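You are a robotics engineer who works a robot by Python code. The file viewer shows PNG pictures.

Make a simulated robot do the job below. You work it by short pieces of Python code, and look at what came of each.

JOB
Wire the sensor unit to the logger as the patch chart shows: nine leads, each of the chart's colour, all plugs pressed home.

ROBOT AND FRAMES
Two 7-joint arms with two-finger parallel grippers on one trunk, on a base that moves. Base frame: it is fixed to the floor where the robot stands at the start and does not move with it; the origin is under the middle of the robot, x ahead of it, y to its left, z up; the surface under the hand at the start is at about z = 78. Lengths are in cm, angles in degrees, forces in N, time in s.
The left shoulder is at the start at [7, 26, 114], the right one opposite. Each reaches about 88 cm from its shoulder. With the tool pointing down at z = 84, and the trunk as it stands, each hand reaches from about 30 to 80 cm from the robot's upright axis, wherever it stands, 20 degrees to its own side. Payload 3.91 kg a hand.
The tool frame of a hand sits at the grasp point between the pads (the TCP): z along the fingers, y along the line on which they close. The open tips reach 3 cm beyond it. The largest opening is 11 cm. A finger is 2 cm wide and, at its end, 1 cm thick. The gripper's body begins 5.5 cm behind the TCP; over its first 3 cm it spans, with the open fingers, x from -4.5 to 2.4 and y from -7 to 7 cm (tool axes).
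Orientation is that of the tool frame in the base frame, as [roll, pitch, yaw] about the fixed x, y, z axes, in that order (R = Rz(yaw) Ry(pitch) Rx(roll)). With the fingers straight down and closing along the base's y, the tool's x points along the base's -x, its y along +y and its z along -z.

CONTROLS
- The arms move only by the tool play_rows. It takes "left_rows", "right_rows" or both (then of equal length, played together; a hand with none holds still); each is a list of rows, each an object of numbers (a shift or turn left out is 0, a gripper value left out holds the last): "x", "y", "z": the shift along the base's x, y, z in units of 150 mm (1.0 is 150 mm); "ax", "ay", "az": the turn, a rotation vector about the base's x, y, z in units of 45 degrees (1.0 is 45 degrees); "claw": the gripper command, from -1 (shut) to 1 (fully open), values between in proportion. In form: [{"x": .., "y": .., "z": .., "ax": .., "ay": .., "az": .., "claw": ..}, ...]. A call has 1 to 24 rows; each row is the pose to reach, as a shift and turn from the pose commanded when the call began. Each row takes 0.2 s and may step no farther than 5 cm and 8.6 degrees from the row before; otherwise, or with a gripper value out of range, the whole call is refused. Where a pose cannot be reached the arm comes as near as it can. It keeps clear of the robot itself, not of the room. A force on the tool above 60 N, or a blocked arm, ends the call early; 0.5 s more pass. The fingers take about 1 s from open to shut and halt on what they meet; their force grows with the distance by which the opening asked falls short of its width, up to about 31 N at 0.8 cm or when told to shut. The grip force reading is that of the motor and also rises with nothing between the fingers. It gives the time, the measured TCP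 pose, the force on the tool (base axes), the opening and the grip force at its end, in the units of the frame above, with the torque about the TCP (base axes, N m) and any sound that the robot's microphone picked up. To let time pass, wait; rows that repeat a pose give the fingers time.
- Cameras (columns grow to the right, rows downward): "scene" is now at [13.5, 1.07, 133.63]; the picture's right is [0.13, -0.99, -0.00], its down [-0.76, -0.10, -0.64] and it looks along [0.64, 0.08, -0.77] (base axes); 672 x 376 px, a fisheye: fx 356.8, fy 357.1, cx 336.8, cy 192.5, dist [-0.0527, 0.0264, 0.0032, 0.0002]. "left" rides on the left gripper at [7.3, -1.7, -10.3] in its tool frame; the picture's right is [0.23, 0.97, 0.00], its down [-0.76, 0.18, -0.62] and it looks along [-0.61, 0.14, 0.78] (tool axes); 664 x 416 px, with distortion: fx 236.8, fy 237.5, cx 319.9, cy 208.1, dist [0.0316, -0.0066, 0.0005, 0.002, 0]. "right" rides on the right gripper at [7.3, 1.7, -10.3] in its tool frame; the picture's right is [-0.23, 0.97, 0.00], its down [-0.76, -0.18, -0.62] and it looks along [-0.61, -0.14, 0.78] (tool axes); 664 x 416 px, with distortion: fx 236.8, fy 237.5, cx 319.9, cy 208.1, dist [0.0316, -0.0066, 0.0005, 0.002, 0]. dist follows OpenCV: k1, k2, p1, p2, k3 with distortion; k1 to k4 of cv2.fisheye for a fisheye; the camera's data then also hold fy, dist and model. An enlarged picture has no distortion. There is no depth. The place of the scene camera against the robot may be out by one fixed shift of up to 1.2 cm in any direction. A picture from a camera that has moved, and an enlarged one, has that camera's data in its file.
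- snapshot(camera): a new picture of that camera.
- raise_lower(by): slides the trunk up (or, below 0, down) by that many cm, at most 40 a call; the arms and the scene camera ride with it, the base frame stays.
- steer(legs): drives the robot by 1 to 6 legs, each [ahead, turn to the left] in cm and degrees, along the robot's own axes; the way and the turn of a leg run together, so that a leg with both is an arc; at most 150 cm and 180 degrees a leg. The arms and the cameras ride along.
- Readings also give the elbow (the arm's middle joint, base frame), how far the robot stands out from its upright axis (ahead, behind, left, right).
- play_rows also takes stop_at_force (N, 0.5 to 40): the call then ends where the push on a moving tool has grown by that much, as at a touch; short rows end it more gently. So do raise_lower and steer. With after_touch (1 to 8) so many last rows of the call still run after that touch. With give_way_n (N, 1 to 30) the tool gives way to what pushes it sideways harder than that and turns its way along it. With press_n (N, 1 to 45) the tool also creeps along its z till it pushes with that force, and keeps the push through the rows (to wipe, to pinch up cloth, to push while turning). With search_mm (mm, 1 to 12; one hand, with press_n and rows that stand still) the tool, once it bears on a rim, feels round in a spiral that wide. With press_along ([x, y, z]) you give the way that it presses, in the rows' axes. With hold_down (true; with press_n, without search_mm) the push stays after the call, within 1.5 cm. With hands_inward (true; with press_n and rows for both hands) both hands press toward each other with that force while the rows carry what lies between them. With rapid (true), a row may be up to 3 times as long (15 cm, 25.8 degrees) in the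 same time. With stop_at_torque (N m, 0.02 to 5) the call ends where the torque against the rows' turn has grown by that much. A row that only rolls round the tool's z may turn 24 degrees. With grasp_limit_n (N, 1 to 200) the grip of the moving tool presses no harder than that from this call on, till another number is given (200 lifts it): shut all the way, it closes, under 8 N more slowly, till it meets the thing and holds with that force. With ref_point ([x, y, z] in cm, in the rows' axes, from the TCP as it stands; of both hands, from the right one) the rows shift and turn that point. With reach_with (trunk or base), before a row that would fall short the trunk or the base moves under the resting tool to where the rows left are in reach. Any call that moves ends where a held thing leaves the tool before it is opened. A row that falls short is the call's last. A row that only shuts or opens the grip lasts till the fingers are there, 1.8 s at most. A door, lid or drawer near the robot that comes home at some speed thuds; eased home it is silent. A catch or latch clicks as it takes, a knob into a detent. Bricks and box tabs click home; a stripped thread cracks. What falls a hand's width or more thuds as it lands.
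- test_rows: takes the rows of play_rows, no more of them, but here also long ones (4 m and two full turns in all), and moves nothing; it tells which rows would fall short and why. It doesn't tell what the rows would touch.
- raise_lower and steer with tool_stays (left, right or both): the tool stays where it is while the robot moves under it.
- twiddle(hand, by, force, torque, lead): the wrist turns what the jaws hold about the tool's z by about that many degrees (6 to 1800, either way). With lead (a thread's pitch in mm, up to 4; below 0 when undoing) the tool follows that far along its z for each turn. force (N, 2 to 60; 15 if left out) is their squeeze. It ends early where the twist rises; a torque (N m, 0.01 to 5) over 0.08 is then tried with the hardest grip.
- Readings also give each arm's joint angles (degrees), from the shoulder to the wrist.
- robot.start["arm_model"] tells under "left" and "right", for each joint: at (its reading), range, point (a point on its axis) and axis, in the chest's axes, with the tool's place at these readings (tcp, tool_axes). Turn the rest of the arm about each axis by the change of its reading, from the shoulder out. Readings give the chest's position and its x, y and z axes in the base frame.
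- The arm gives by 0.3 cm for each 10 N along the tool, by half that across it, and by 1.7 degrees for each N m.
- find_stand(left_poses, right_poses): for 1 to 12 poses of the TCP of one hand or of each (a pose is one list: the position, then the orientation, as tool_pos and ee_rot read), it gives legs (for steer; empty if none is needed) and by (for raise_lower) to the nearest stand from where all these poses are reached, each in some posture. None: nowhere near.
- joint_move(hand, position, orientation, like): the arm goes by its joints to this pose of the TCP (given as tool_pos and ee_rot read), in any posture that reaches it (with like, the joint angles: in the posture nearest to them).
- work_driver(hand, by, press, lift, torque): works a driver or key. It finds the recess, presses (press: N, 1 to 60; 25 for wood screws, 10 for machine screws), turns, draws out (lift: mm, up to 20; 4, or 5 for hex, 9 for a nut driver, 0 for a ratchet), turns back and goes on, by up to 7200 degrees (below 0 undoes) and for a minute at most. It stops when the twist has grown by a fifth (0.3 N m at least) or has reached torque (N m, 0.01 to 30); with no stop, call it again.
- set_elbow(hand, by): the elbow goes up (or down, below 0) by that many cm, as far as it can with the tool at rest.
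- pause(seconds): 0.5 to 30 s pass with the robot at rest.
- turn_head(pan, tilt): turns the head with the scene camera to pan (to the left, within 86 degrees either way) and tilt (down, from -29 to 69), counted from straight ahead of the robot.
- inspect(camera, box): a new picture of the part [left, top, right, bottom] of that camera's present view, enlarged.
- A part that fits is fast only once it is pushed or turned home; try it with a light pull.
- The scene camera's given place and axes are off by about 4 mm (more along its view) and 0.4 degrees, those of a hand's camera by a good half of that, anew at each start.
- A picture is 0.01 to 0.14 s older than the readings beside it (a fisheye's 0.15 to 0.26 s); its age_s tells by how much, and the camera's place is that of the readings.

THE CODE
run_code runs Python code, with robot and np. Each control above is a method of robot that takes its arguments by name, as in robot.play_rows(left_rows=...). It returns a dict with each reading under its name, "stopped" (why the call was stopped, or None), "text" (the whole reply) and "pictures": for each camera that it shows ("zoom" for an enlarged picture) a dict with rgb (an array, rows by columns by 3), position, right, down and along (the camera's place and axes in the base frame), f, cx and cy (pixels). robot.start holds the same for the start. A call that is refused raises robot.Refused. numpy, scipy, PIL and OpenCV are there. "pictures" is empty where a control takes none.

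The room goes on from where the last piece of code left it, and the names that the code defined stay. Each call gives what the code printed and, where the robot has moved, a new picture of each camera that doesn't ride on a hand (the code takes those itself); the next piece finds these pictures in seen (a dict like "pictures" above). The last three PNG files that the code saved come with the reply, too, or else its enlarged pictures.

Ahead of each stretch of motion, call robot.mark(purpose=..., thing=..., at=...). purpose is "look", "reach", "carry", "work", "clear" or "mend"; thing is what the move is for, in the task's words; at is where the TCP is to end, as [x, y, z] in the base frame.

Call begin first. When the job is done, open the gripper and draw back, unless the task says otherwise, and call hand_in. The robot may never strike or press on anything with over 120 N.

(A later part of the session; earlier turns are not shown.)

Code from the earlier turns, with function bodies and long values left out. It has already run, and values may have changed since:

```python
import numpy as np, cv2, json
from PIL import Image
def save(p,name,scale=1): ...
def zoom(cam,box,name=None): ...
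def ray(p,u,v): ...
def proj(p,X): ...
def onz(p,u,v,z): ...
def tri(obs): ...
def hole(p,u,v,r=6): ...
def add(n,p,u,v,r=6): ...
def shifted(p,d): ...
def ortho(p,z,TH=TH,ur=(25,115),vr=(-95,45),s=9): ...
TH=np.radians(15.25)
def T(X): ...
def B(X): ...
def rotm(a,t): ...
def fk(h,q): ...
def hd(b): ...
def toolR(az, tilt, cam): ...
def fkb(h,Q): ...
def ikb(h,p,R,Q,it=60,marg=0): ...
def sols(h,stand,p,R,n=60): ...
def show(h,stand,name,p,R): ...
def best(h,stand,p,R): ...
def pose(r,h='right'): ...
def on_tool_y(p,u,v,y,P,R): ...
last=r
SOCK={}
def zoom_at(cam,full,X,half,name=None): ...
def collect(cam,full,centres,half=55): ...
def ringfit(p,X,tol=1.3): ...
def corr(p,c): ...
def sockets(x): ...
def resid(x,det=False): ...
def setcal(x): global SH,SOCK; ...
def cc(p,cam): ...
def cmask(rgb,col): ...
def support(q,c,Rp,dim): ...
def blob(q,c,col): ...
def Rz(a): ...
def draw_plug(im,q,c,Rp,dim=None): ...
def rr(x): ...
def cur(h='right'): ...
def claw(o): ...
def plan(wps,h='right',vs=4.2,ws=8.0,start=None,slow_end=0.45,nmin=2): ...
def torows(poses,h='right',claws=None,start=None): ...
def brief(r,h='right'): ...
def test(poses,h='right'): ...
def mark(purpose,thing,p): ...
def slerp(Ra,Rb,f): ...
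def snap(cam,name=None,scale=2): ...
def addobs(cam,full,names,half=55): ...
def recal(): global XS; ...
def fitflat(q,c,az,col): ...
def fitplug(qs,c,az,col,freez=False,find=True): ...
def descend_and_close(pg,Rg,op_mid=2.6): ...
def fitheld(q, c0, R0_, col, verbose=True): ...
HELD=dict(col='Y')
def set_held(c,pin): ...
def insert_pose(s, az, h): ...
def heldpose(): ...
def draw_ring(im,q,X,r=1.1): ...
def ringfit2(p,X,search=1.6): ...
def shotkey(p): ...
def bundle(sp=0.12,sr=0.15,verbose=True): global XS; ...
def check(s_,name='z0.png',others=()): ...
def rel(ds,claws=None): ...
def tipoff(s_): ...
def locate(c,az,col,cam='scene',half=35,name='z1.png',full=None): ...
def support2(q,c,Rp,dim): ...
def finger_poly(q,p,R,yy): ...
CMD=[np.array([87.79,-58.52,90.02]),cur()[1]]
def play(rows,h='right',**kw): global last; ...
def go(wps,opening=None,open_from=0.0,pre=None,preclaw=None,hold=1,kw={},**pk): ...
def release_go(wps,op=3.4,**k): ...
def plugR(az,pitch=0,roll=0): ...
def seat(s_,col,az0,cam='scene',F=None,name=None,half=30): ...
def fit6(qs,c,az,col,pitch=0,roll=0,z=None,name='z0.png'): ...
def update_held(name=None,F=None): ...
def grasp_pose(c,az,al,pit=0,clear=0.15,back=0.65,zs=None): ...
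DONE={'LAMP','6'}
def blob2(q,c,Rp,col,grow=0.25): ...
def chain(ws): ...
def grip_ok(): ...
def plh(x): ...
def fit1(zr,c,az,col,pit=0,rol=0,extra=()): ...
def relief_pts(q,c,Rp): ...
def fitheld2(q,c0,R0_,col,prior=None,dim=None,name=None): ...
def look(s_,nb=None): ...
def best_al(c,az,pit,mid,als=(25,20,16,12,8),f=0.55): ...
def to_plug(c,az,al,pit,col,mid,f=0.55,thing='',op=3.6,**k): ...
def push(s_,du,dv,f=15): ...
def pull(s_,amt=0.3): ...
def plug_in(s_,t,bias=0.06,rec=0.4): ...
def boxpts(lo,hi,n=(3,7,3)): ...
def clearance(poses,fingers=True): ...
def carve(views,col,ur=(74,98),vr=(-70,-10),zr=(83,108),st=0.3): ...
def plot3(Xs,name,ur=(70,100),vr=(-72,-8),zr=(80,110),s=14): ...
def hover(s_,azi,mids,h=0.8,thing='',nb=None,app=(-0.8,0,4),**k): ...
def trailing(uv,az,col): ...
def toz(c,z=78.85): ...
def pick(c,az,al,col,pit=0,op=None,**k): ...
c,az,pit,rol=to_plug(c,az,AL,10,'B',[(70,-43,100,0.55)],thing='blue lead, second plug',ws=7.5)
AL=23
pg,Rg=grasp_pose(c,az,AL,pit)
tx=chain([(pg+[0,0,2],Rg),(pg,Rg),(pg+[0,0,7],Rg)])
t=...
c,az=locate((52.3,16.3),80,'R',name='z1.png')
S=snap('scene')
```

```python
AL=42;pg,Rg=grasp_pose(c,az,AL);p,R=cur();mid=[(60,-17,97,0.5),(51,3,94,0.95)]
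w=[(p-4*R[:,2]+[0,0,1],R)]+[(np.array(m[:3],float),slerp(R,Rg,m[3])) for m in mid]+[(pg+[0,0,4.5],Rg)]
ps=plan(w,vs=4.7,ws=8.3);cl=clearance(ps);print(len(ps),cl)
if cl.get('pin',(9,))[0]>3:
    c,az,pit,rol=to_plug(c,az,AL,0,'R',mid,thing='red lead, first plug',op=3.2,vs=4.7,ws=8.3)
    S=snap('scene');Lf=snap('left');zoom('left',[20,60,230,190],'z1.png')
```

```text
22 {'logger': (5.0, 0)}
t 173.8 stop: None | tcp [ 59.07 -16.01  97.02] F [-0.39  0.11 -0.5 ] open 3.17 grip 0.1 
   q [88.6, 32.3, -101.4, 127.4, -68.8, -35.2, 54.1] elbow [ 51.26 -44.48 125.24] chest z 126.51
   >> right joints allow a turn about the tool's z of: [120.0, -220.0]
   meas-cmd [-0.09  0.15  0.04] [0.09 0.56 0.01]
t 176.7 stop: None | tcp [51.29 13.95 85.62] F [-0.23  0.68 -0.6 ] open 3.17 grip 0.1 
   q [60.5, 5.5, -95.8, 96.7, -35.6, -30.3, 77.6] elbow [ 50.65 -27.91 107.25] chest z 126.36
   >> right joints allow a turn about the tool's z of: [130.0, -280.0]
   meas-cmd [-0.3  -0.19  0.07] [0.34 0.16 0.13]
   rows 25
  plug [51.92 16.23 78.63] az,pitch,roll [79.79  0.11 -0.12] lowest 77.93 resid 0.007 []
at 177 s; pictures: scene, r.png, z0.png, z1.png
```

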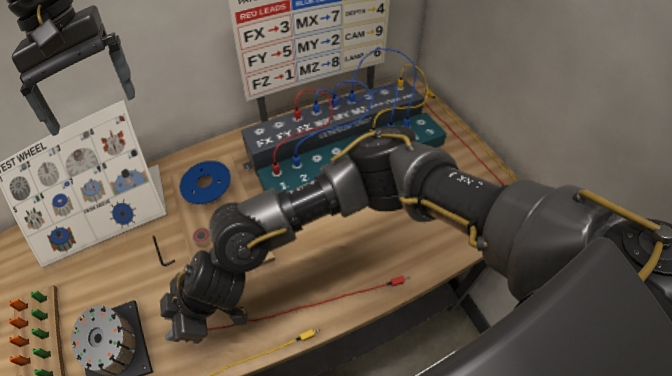

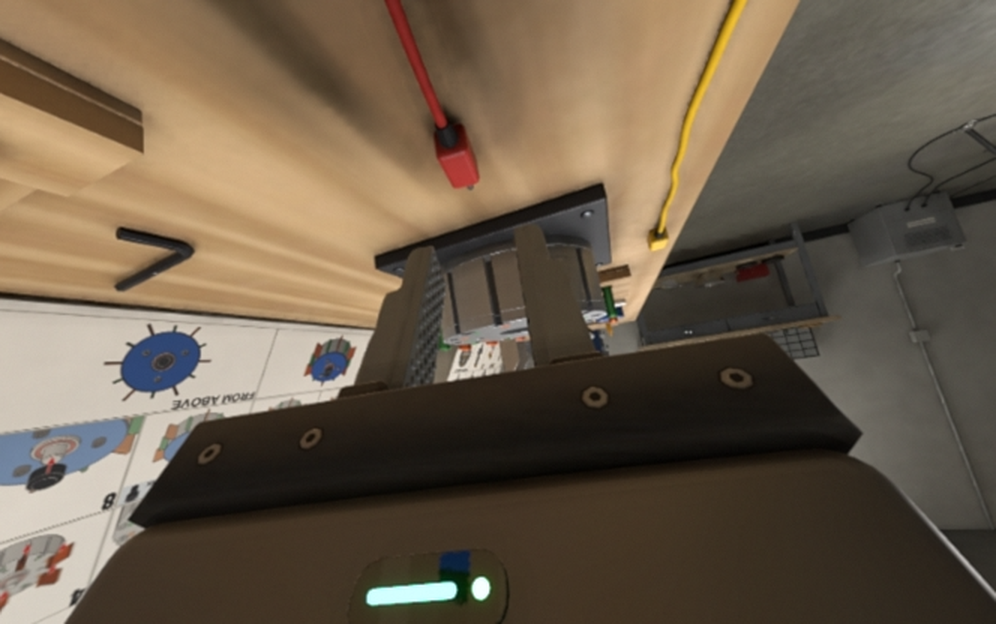

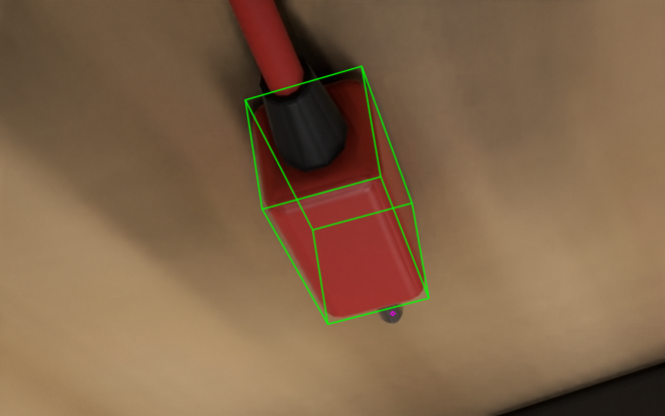

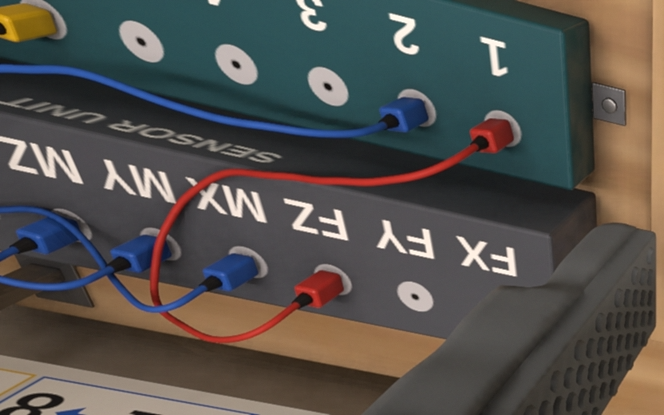

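```python
mark('reach','red lead, first plug',grasp_pose(c,az,AL)[0])
pick(c,az,AL,'R',0)
if grip_ok():
    p,R=cur()
    t=hover('FY',0,[(*(p+[0,-2,9]),0.03),(55,-10,101,0.5),(72,-21,101,0.95)],thing='red lead to FY',app=(-2,0,5),vs=4.5,ws=8,h=0.9,nb=['FX'])
    S=snap('scene');zoom_at('scene',cc(S,'scene'),np.array([68,-25,82.]),100,'z1.png')
```

```text
t 178.6 stop: None | tcp [51.79 14.32 80.91] F [ 0.22  0.04 -0.7 ] open 1.3 grip 30.7 
   q [57.4, 4.1, -99.3, 88.8, -29.3, -26.2, 69.7] elbow [ 49.15 -26.69 105.39] chest z 126.25
   >> right joints allow a turn about the tool's z of: [140.0, -270.0]
   meas-cmd [ 0.01 -0.08 -0.09] [ 0.1  -0.09  0.05]
   off the aim [ 0.22  0.06 -0.14]
  held centre [0.11 0.   2.97] pin [-0.74  0.    0.67] phi 48.1
clearance {'tray': (4.0, 0), 'bench': (5.9, 0)}
t 183.8 stop: None | tcp [ 87.9  -22.67  92.23] F [-0.75  0.31  0.  ] open 1.3 grip 31.3 
   q [85.8, 21.0, -118.1, 67.5, -27.9, -28.6, -46.9] elbow [ 53.91 -38.16 122.1 ] chest z 126.24
   >> right joints allow a turn about the tool's z of: [360.0, -150.0]
   meas-cmd [0.1  0.12 0.16] [-0.07 -0.1   0.08]
   rows 24
  in hand: centre [ 0.19 -0.12  2.78] shift [-0.04 -0.17 -0.04  0.46 -0.   -0.01] resid 0.007 n 22 relief 19
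  phi 47.6 finger corner behind face 0.37
  socket FX seen off by [-0.06  0.15]
  TIP - SOCKET [0.14 0.14 1.06]
at 184 s; pictures: scene, r.png, z0.png, z1.png
```

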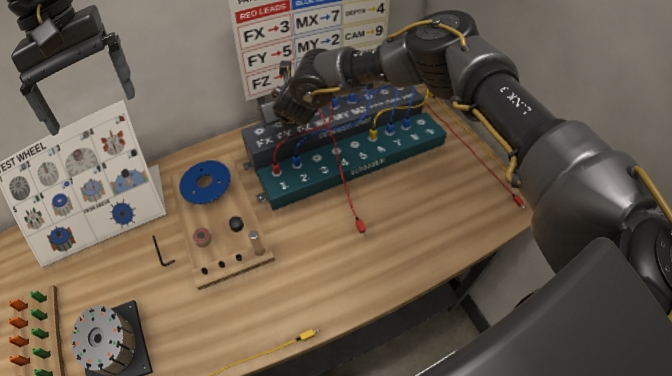

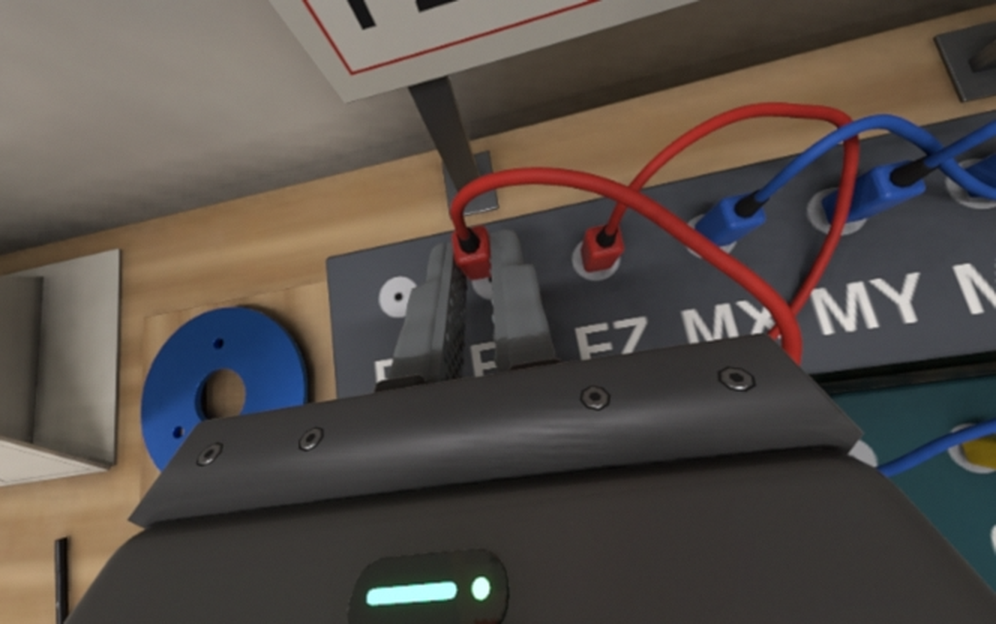

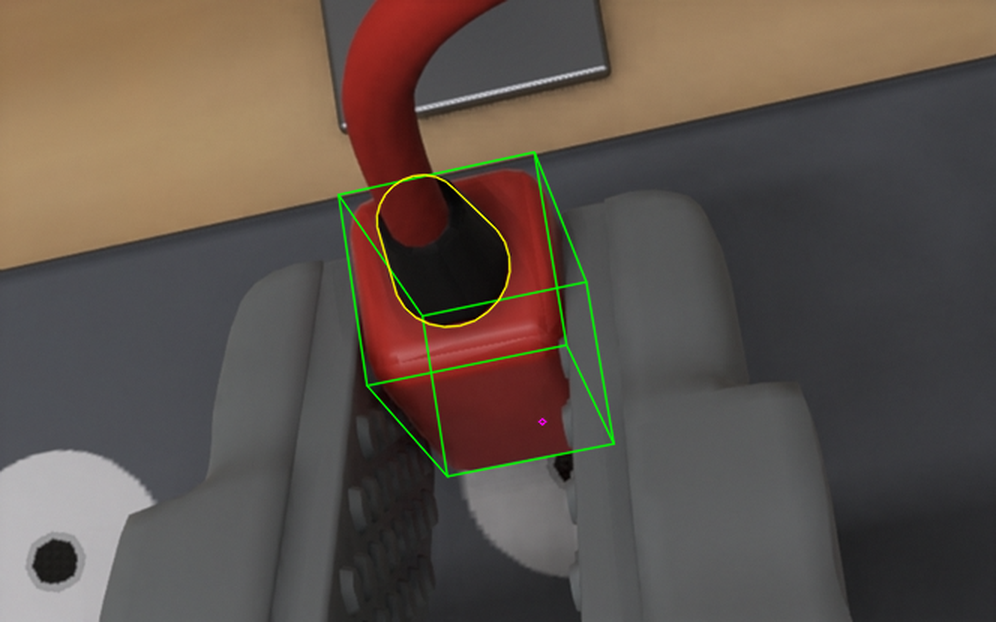

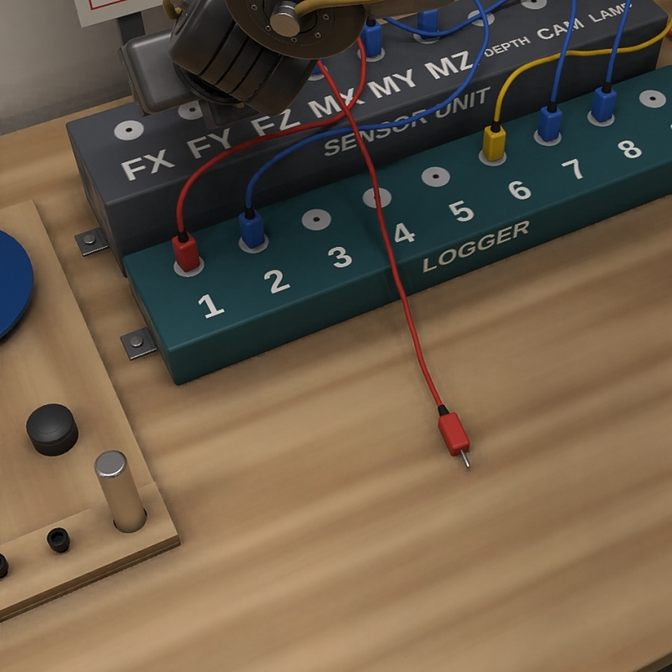

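```python
ok=plug_in('FY',t,bias=0.1)
if ok:
    c,az,pit,rol=trailing((361,226),172,'R');c=toz(c)
    AL=best_al(c,az,10,(70,-26,100));print(c,AL)
    AL=min(AL,21)
    c,az,pit,rol=to_plug(c,az,AL,8,'R',[(70,-26,100,0.55)],thing='red lead, second plug',ws=7.5)
    S=snap('scene');Lf=snap('left');zoom('left',[20,40,230,190],'z1.png')
```

```text
t 186.3 stop: None | tcp [ 87.81 -22.75  89.63] F [-1.48  1.03  9.7 ] open 1.3 grip 31.0 
   q [82.9, 19.6, -120.8, 63.8, -23.0, -27.8, -47.5] elbow [ 53.96 -37.17 120.37] chest z 126.59
   >> right joints allow a turn about the tool's z of: [350.0, -140.0]
   >> heard: snap
   meas-cmd [0.03 0.17 0.71] [ 0.27 -0.4   0.05]
  tip-socket [ 0.01  0.24 -1.52]
t 186.9 stop: None | tcp [ 87.85 -22.77  89.67] F [-0.12  3.35 -5.2 ] open 1.29 grip 31.0 
   q [83.3, 19.9, -120.5, 64.4, -23.9, -27.3, -47.4] elbow [ 53.7  -37.28 120.61] chest z 126.62
   >> right joints allow a turn about the tool's z of: [360.0, -140.0]
   meas-cmd [ 0.08  0.14 -0.05] [0.27 0.3  0.35]
  pull 5.2 N, plug rose 0.01
  plug [ 58.77 -29.24  78.79] az,pitch,roll [168.07  -6.69   0.72] lowest 77.95 resid 0.019 []
[ 58.73 -29.22  78.85] 25
t 190.7 stop: None | tcp [ 60.14 -29.47  85.88] F [-0.51  0.04  0.2 ] open 3.58 grip 0.0 
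   q [87.2, 28.7, -120.2, 78.7, -68.5, 22.5, -28.2] elbow [ 52.08 -42.69 122.9 ] chest z 126.37
   >> right joints allow a turn about the tool's z of: [200.0, -150.0]
   meas-cmd [0.18 0.01 0.07] [-0.1   0.43  0.05]
   rows 16
  plug [ 58.62 -29.41  78.65] az,pitch,roll [169.95   4.08   0.06] lowest 77.87 resid 0.007 []
at 191 s; pictures: scene, r.png, z0.png, z1.png
```

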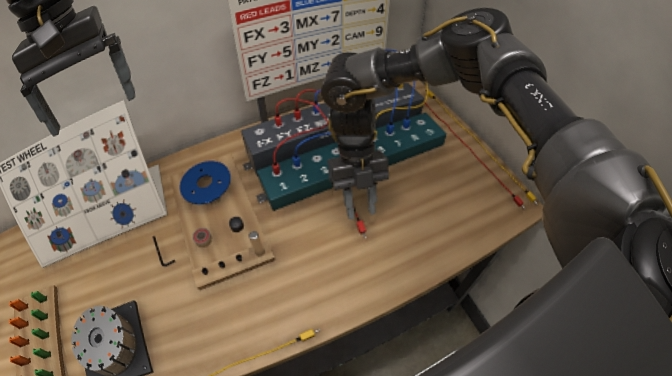

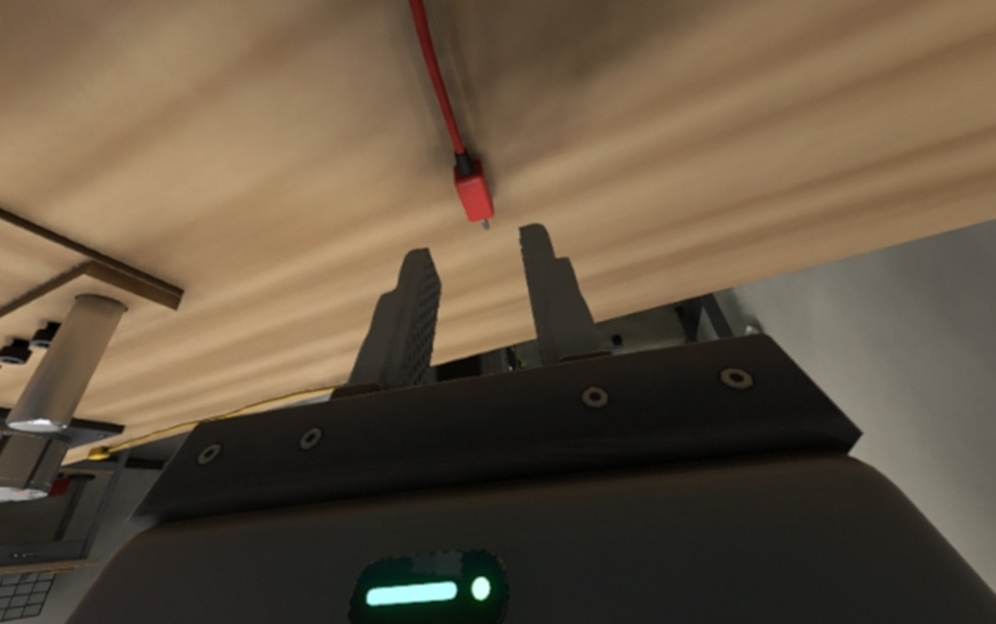

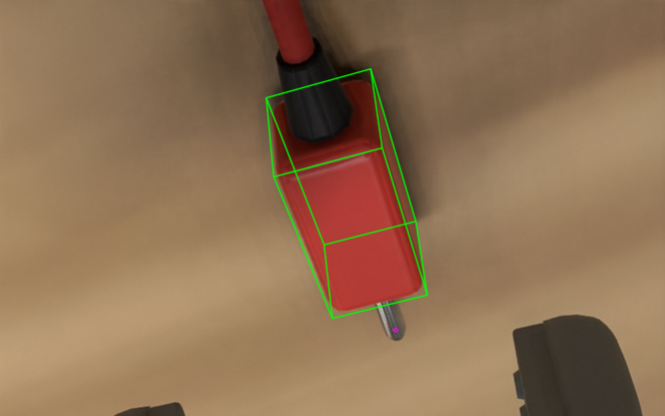

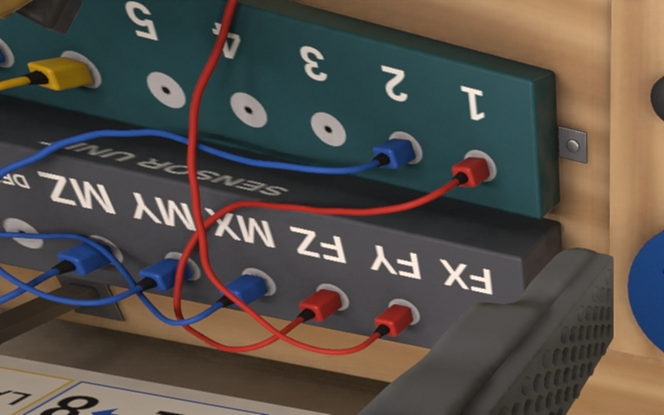

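```python
AL=24
mark('reach','red lead, second plug',grasp_pose(c,az,AL,pit)[0])
pick(c,az,AL,'R',pit,back=0.72)
if grip_ok():
    p,R=cur()
    t=hover('5',0,[(*(p+[0.3,-0.3,7]),0.05),(65,-35,94.5,0.9)],thing='red lead to logger 5',app=(-3.2,0.2,3.2),ws=6.8,vs=3.6,h=0.9)
    S=snap('scene');zoom_at('scene',cc(S,'scene'),np.array([84,-36,90.]),80,'z1.png')
```

```text
t 192.8 stop: None | tcp [ 60.08 -29.69  81.51] F [ 0.32  0.43 -0.2 ] open 1.28 grip 31.0 
   q [82.1, 24.4, -123.2, 68.8, -66.9, 25.8, -34.7] elbow [ 52.98 -40.2  119.72] chest z 126.37
   >> right joints allow a turn about the tool's z of: [210.0, -150.0]
   meas-cmd [ 0.18 -0.02  0.26] [-0.16  0.32 -0.03]
   off the aim [ 0.05 -0.03  0.21]
  held centre [-0.19  0.    3.21] pin [-0.88  0.    0.47] phi 61.9
clearance {'logger': (5.1, 17)}
t 195.5 stop: stopped in row 12 (right hand): the held thing left the tool; the commanded pose is now the measured one | tcp [ 62.57 -32.8   94.12] F [-0.32  0.71  0.  ] open 0.0 grip 23.9 
   q [96.2, 49.0, -118.5, 120.3, -55.8, -34.1, -20.9] elbow [ 44.79 -54.04 127.93] chest z 126.27
   >> right joints allow a turn about the tool's z of: [190.0, -150.0]
   >> heard: thud
   >> stopped in row 12 (right hand): the held thing left the tool; the commanded pose is now the measured one
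   rows 19
Traceback (most recent call last):
  File "code74", line 10, in hover
    return look(s_,nb)
  File "code67", line 30, in look
    F=snap('right','r.png',1.5);update_held('z0.png',F)
                                ~~~~~~~~~~~^^^^^^^^^^^^
  File "code42", line 16, in update_held
    c2,Rp2=fitheld2(q,c1,Rp,HELD['col'],name=name,prior=(0.25,0.15,0.25,6))
           ~~~~~~~~^^^^^^^^^^^^^^^^^^^^^^^^^^^^^^^^^^^^^^^^^^^^^^^^^^^^^^^^
  File "code67", line 13, in fitheld2
    n,lab,st,ce=cv2.connectedComponentsWithStats(m&hm&(1-cut));pts=np.argwhere(lab==1+np.argmax(st[1:,4]))[:,::-1].astype(float);h=(pts@DIRS.T).max(0)+0.4
                                                                                      ~~~~~~~~~^^^^^^^^^^
ValueError: attempt to get argmax of an empty sequence
at 196 s; pictures: scene, pick.png, r.png
```

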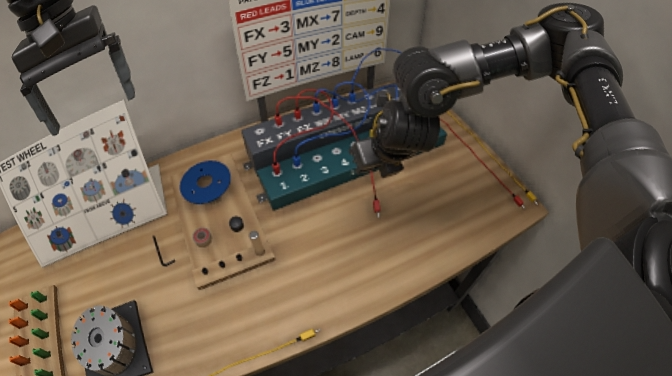

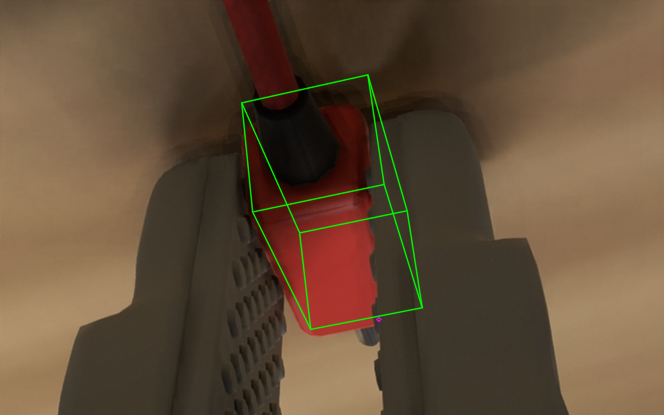

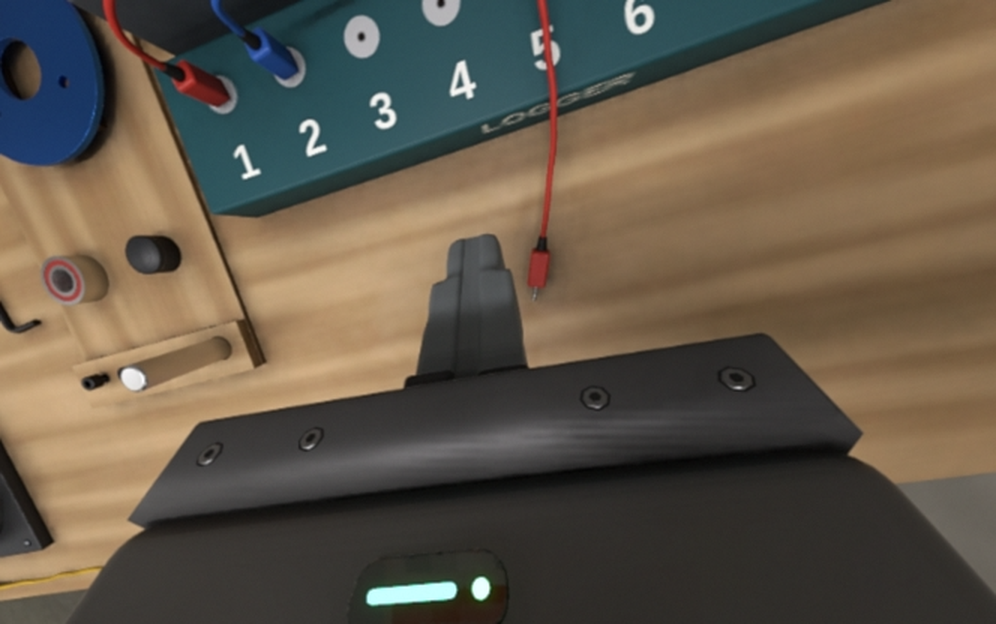

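```python
print(cur(),CMD)
S=snap('scene');zoom_at('scene',cc(S,'scene'),np.array([84,-36,90.]),80,'z1.png')
Lf=snap('left');zoom('left',[20,40,230,190],'z2.png')
F=snap('right');c=T(onz(cc(F,'right'),539/1.5,268/1.5,78.8));zr=zoom_at('right',cc(F,'right'),c,50)
zs=zoom_at('scene',cc(S,'scene'),c,30)
c,az,pit,rol=fit6([cc(zr,'right'),cc(zs,'scene')],c,160,'R',8)
```

```text
(array([ 62.57, -32.8 ,  94.12]), array([[ 0.88, -0.07,  0.47],
       [-0.07, -1.  , -0.  ],
       [ 0.47, -0.03, -0.88]])) [array([ 62.57, -32.8 ,  94.12]), array([[ 0.88, -0.07,  0.47],
       [-0.07, -1.  , -0.  ],
       [ 0.47, -0.03, -0.88]])]
  plug [ 61.92 -35.23  78.83] az,pitch,roll [158.7    8.03  -0.06] lowest 77.98 resid 0.007 [-0.17 -0.11]
at 196 s; pictures: z1.png, z2.png, z0.png
```

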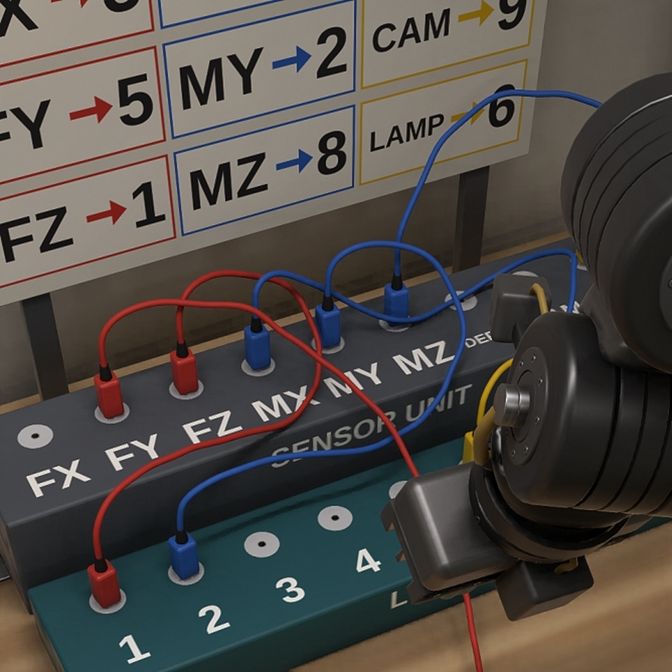

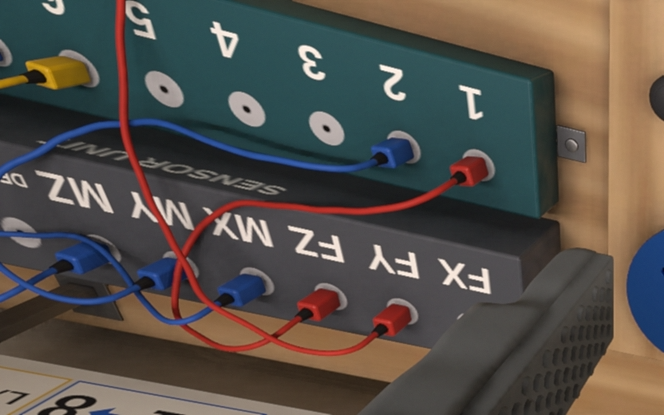

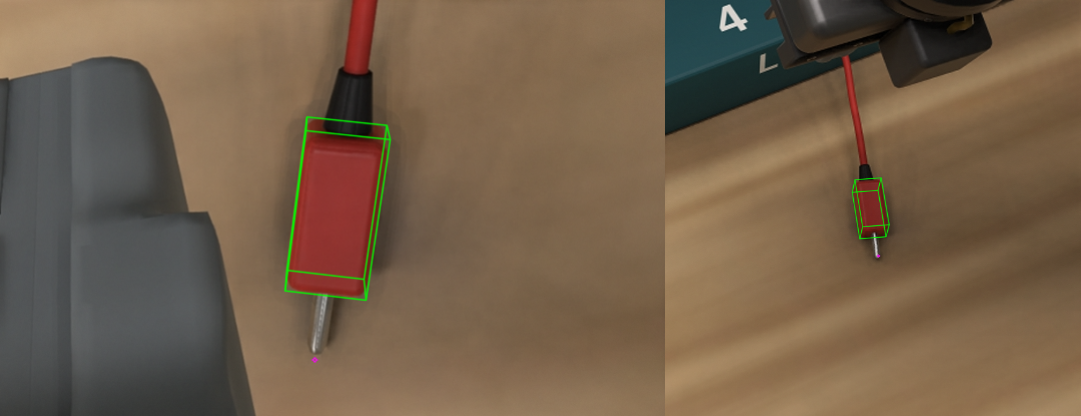

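```python
AL=20;pg,Rg=grasp_pose(c,az,AL,pit,clear=0.0,back=0.6)
mark('mend','red plug that slipped',pg)
go([(pg+[0,0,4.0],Rg)],opening=3.4)
F=snap('right');zr=zoom_at('right',cc(F,'right'),c,60);c2,az2,pit2,rol2=fit1(zr,c,az,'R',pit)
c=np.array([c2[0],c2[1],c2[2]]);az=az2;pit=pit2
pick(c,az,AL,'R',pit,clear=0.0,back=0.62)
```

```text
t 197.6 stop: None | tcp [ 63.16 -35.67  85.21] F [-0.65  0.28  0.8 ] open 3.39 grip 0.1 
   q [86.8, 32.2, -122.0, 68.5, -67.5, 26.3, -31.7] elbow [ 50.84 -45.   122.61] chest z 125.96
   >> right joints allow a turn about the tool's z of: [210.0, -150.0]
   meas-cmd [ 0.14 -0.01  0.05] [ 0.07 -0.35  0.08]
   rows 9
  plug [ 61.76 -35.17  78.86] az,pitch,roll [158.63  17.66  -0.  ] lowest 77.82 resid 0.009 []
t 199.5 stop: None | tcp [ 62.96 -35.6   81.22] F [1.39 2.83 4.2 ] open 1.31 grip 31.1 
   q [82.0, 29.4, -123.1, 62.3, -64.8, 27.0, -33.7] elbow [ 51.64 -43.1  119.89] chest z 125.96
   >> right joints allow a turn about the tool's z of: [210.0, -150.0]
   meas-cmd [0.18 0.01 0.09] [-0.02  0.1   0.14]
   off the aim [0.08 0.01 0.06]
  held centre [-0.37  0.    2.66] pin [-0.79  0.    0.62] phi 52.0
at 200 s; pictures: scene, z0.png, pick.png
```

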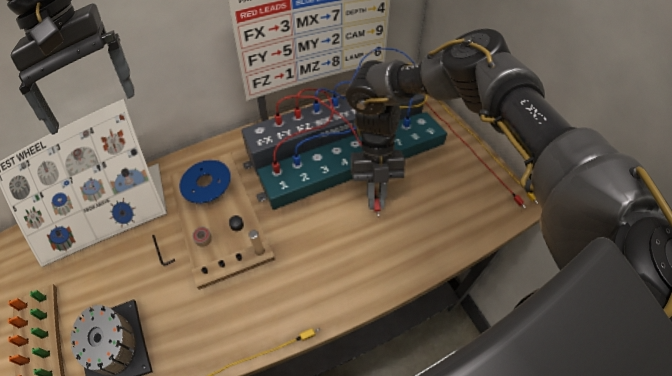

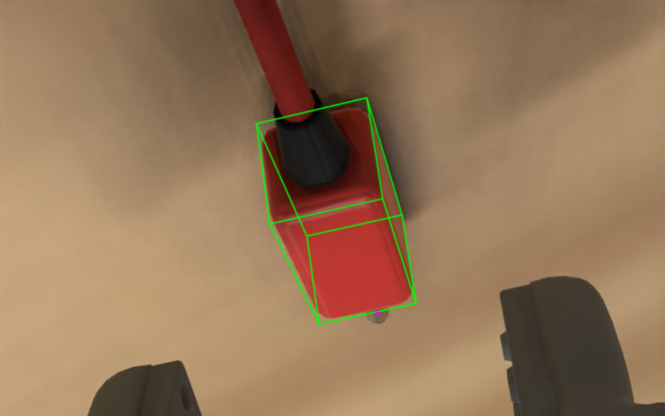

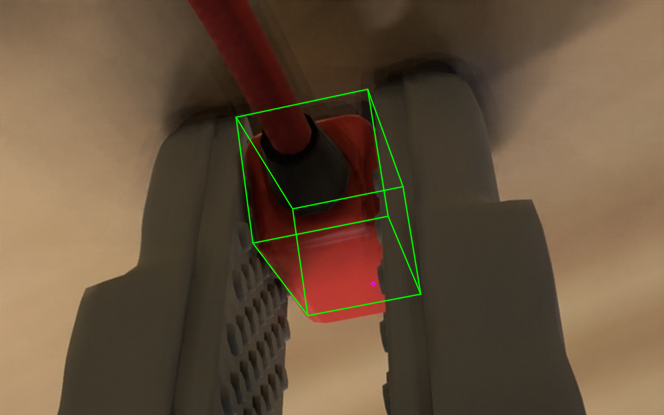

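```python
HELD['c']=np.array([-0.35,0.05,2.45])
p,R=cur()
t=hover('5',-5,[(*(p+[0.8,-0.3,5]),0.1),(68,-37,91.5,0.92)],thing='red lead to logger 5',app=(-3.0,0.3,2.8),ws=5.5,vs=3.0,h=0.9)
S=snap('scene');zoom_at('scene',cc(S,'scene'),np.array([84,-36,90.]),80,'z1.png');
```

```text
clearance {'logger': (5.0, 0)}
t 203.7 stop: None | tcp [ 77.04 -37.93  88.11] F [ 0.27 -0.9  -0.6 ] open 1.3 grip 31.0 
   q [80.8, 46.7, -122.6, 91.8, -7.2, -42.8, -60.3] elbow [ 44.96 -52.68 120.43] chest z 126.35
   >> right joints allow a turn about the tool's z of: [360.0, -120.0]
   meas-cmd [ 0.21  0.27 -0.04] [-0.07 -0.06 -0.03]
   rows 19
  in hand: centre [-0.36 -0.1   2.42] shift [-0.01 -0.15 -0.03 -1.42  0.01 -0.01] resid 0.007 n 18 relief 19
  phi 53.5 finger corner behind face 0.54
  socket 4 seen off by [0.03 0.25]
  socket 3 seen off by [-0.01  0.18]
  TIP - SOCKET [0.12 0.21 0.87]
at 204 s; pictures: scene, r.png, z0.png, z1.png
```

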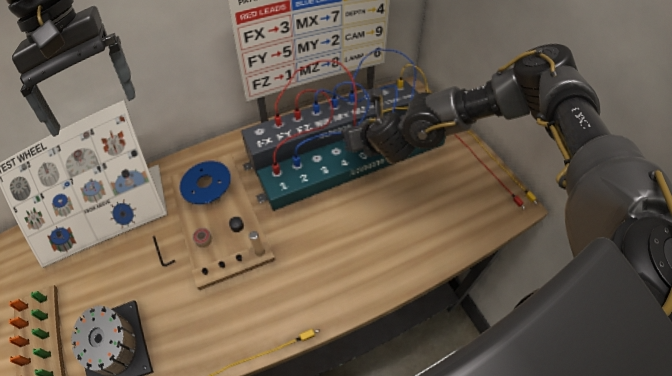

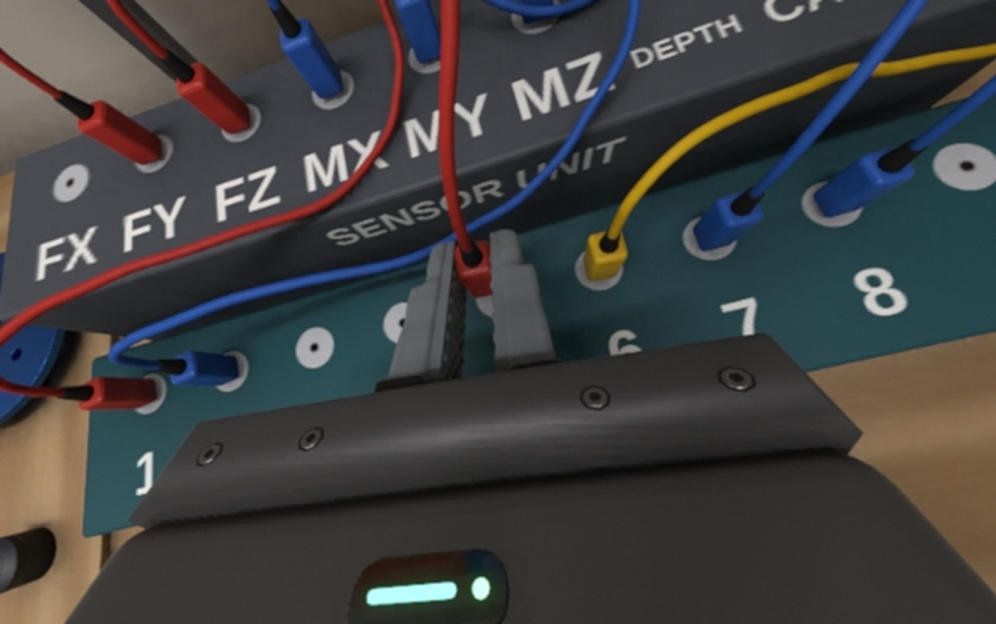

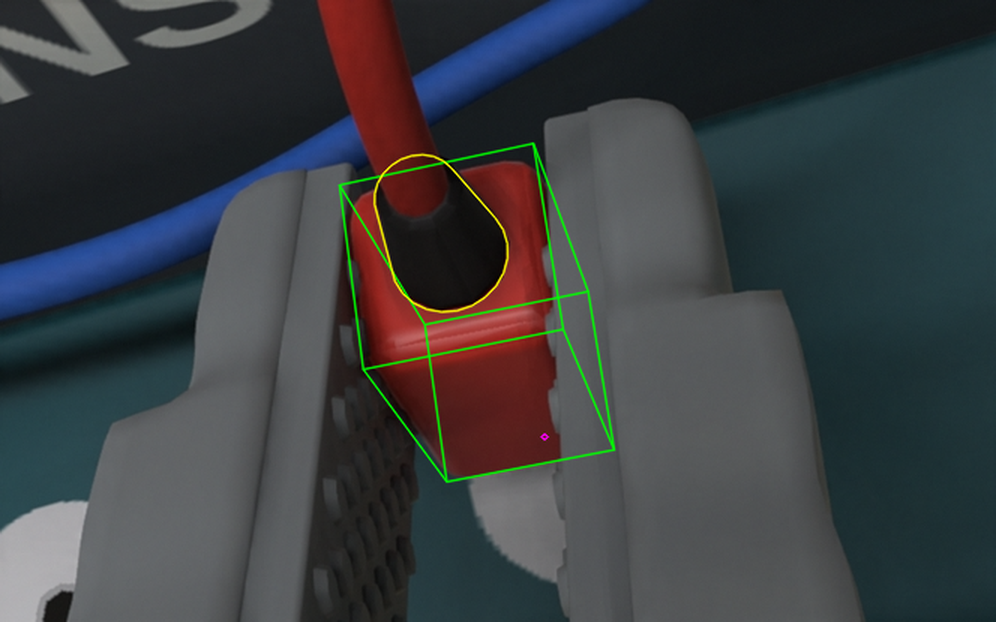

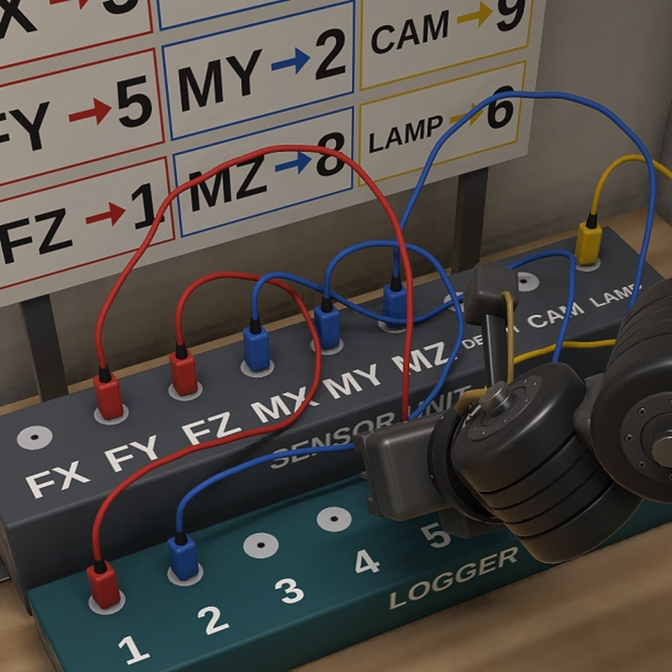

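```python
ok=plug_in('5',t,bias=0.08)
p,R=cur()
def reach_scan(c,az,mid,als,pit=0):
    out={}
    for al in als:
        pg,Rg=grasp_pose(c,az,al,pit)
        w=[(p-4*R[:,2]+[0,0,1],R),(np.array(mid,float),slerp(R,Rg,0.6)),(pg+[0,0,4.5],Rg),(pg,Rg)]
        tx=chain(w);out[al]='ok' if 'every row' in tx else tx[28:150]
    return out
print('Y2R',reach_scan([42,-8.4,78.7],-90,(55,-22,98),(0,8,15,22)))
print('R3N',reach_scan([46.6,-69.2,78.7],180,(58,-55,98),(0,8,15,22,30)))
print('Y2L',reach_scan([41.8,38.3,78.7],90,(52,0,98),(30,40)))
```

```text
t 206.4 stop: None | tcp [ 77.06 -38.34  85.71] F [-1.48 -0.11  9.1 ] open 1.3 grip 31.2 
   q [75.9, 46.0, -120.6, 88.2, -2.7, -41.9, -64.1] elbow [ 45.05 -52.4  118.11] chest z 126.32
   >> right joints allow a turn about the tool's z of: [360.0, -120.0]
   meas-cmd [ 0.19 -0.04  0.41] [-0.05 -0.56 -0.15]
  tip-socket [ 0.19  0.   -1.51]
NOT HOME
Y2R {0: 'ok', 8: 'ok', 15: 'ok', 22: 'ok'}
R3N {0: 'ok', 8: 'ok', 15: 'ok', 22: 'ok', 30: ' row 4 (row 4: joint 3 at its end (1 is at the shoulder); short by 2.2 cm and 0.0 degrees; another posture of the arm reac'}
Y2L {30: ' row 3, 4 (row 3: joint 2 at its end (1 is at the shoulder); short by 15.1 cm and 17.0 degrees; no clear posture reaches t', 40: " row 3, 4 (row 3: the arm would meet the robot's body; short by 9.2 cm and 11.0 degrees; no clear posture reaches the last"}
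at 207 s; pictures: scene
```

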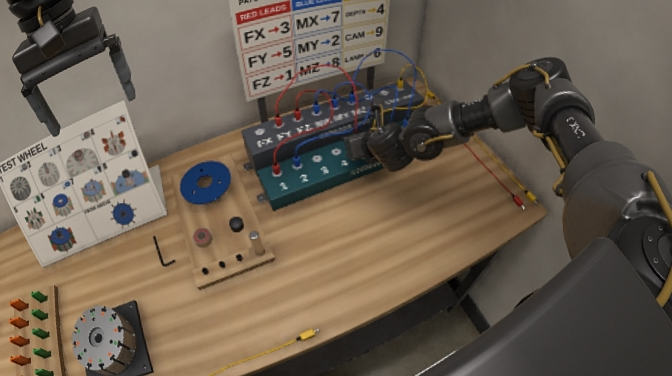

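```python
F=snap('right','r.png',1.5);update_held('z0.png',F);print(tipoff('5'),T(last['right_ft_torque']))
Lf=snap('left');c1,Rp=heldpose();ql=cc(zoom_at('left',cc(Lf,'left'),c1,40),'left');im=draw_plug(ql['rgb'].copy(),ql,c1,Rp);draw_ring(im,ql,SOCK['5']);draw_ring(im,ql,SOCK['4']);Image.fromarray(im).resize((996,622),Image.LANCZOS).save('z1.png')
```

```text
in hand: centre [-0.38 -0.11  2.41] shift [-0.02 -0.01 -0.01 -0.39  0.   -0.01] resid 0.007 n 18 relief 19
  phi 53.8 finger corner behind face 0.55
[ 0.15  0.02 -1.52] [ 0.03 -0.13  0.02]
at 207 s; pictures: r.png, z0.png, z1.png
```

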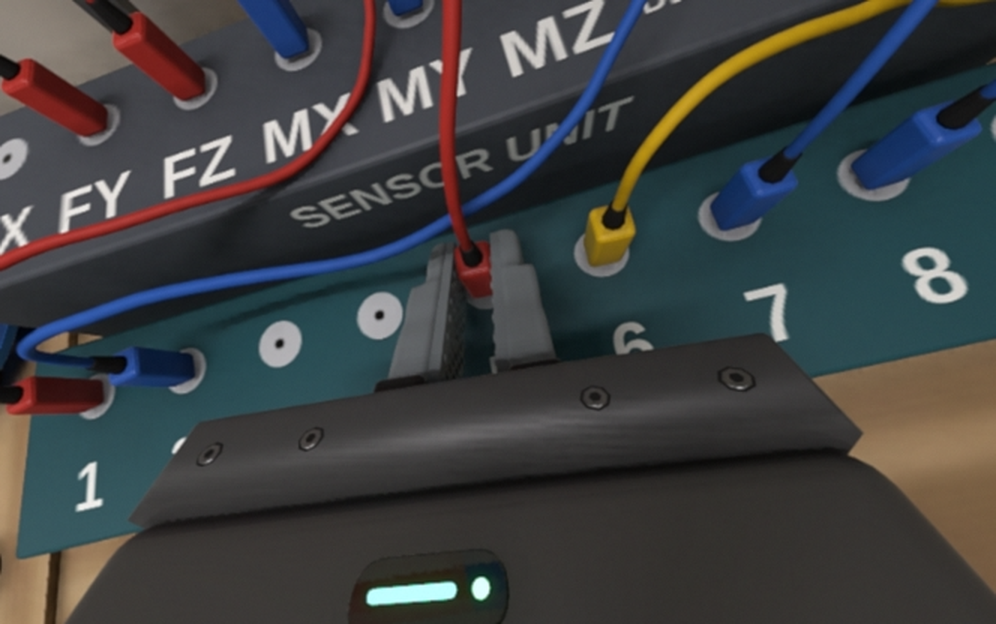

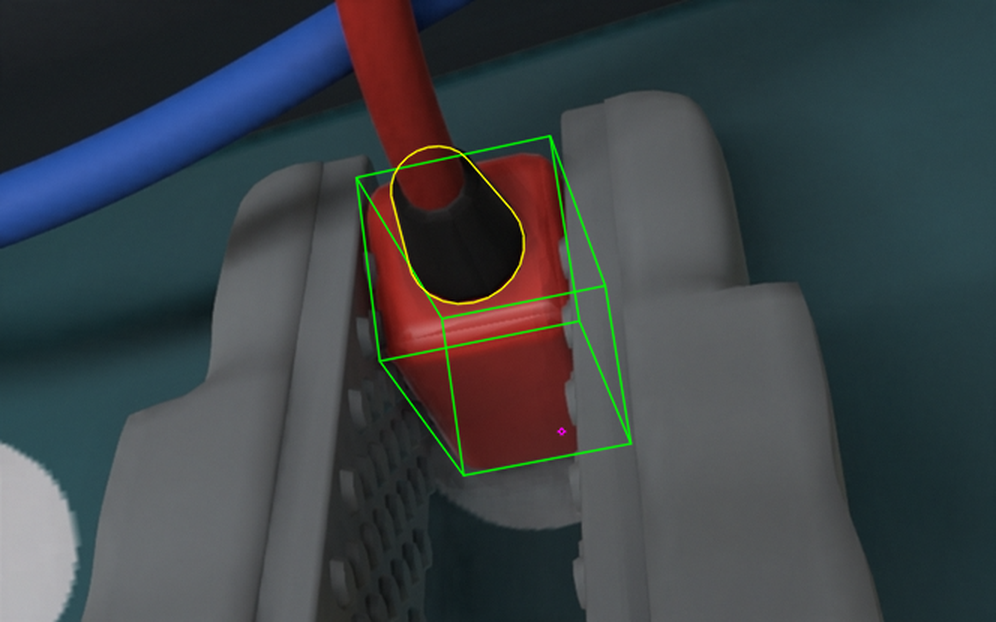

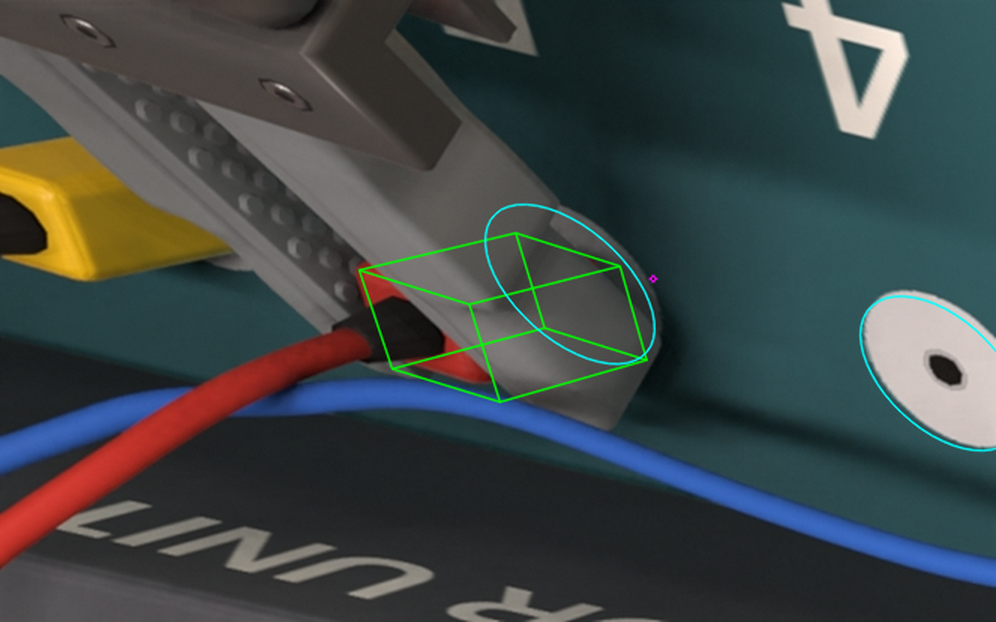

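```python
z0=cur()[0][2]
r=play(rel([(0,0,-0.2),(0,0,-0.4),(0,0,-0.55),(0,0,-0.55)]));print(tipoff('5'),'sank',z0-cur()[0][2])
```

```text
t 207.4 stop: None | tcp [ 76.88 -38.22  85.58] F [-2.56 -1.79 16.5 ] open 1.3 grip 31.2 
   q [75.4, 45.7, -120.7, 87.7, -1.7, -42.2, -64.5] elbow [ 45.08 -52.3  117.87] chest z 126.51
   >> right joints allow a turn about the tool's z of: [360.0, -120.0]
   >> heard: snap
   meas-cmd [0.02 0.08 0.83] [-0.21 -0.95 -0.41]
[ 0.01  0.12 -1.64] sank 0.12999999999999545
at 207 s; pictures: scene
```

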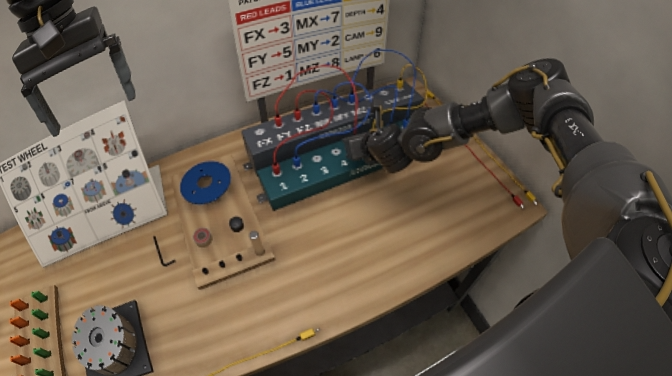

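```python
pull('5',0.2);DONE.add('5')
def push(s_,du,dv,f=15):
    h=tipoff(s_)[2];zs=[0.1*h]+list(np.arange(min(0.45,h*0.6),h+1.4+1.45,0.3));C0=[CMD[0].copy(),CMD[1].copy()]
    mark('work','press plug into socket '+s_,cur()[0]+[du,dv,-h-1.4])
    r=play(rel([(du,dv,-z) for z in zs]),stop_at_force=f)
    if r['stopped']:
        CMD[0]=np.array([C0[0][0]+du,C0[0][1]+dv,cur()[0][2]-0.055*T(r['right_contact_force'])[2]-0.1]);CMD[1]=C0[1]
    print('  tip-socket',tipoff(s_));return r
c,az=locate((42,-8.4),-90,'Y',name='z1.png')
p,R=cur()
for al in (22,26,30):
    pg,Rg=grasp_pose(c,az,al);Ri=toolR(0,90-al,1)
    w=[(p-4*R[:,2]+[0,0,1],R),(np.array([55,-22,96.]),slerp(R,Rg,0.6)),(pg+[0,0,4.5],Rg),(pg,Rg)]
    w2=[(pg+[1,-3,6],Rg),(np.array([48,-28,91.]),slerp(Rg,Ri,0.25)),(np.array([58,-43,93.]),slerp(Rg,Ri,0.65)),(np.array([70,-36,92.]),Ri),(SOCK['4']+[-2.5,0,3],Ri)]
    print(al,chain(w),'|',chain(w+w2)[:200])
```

```text
t 208.3 stop: None | tcp [ 77.02 -38.36  85.6 ] F [-1.4   0.18 -1.6 ] open 1.3 grip 31.3 
   q [75.9, 46.1, -120.2, 88.3, -3.6, -41.8, -64.0] elbow [ 45.01 -52.34 118.13] chest z 126.4
   >> right joints allow a turn about the tool's z of: [360.0, -120.0]
   meas-cmd [ 0.15 -0.06 -0.25] [-0.08 -0.16 -0.13]
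  pull 1.6 N, plug rose -0.00
  plug [ 41.78  -8.47  78.7  -90.39] resid 0.025
22 every row is in reach | every row is in reach
26 every row is in reach | every row is in reach
30 every row is in reach | every row is in reach
at 208 s; pictures: scene, z1.png
```

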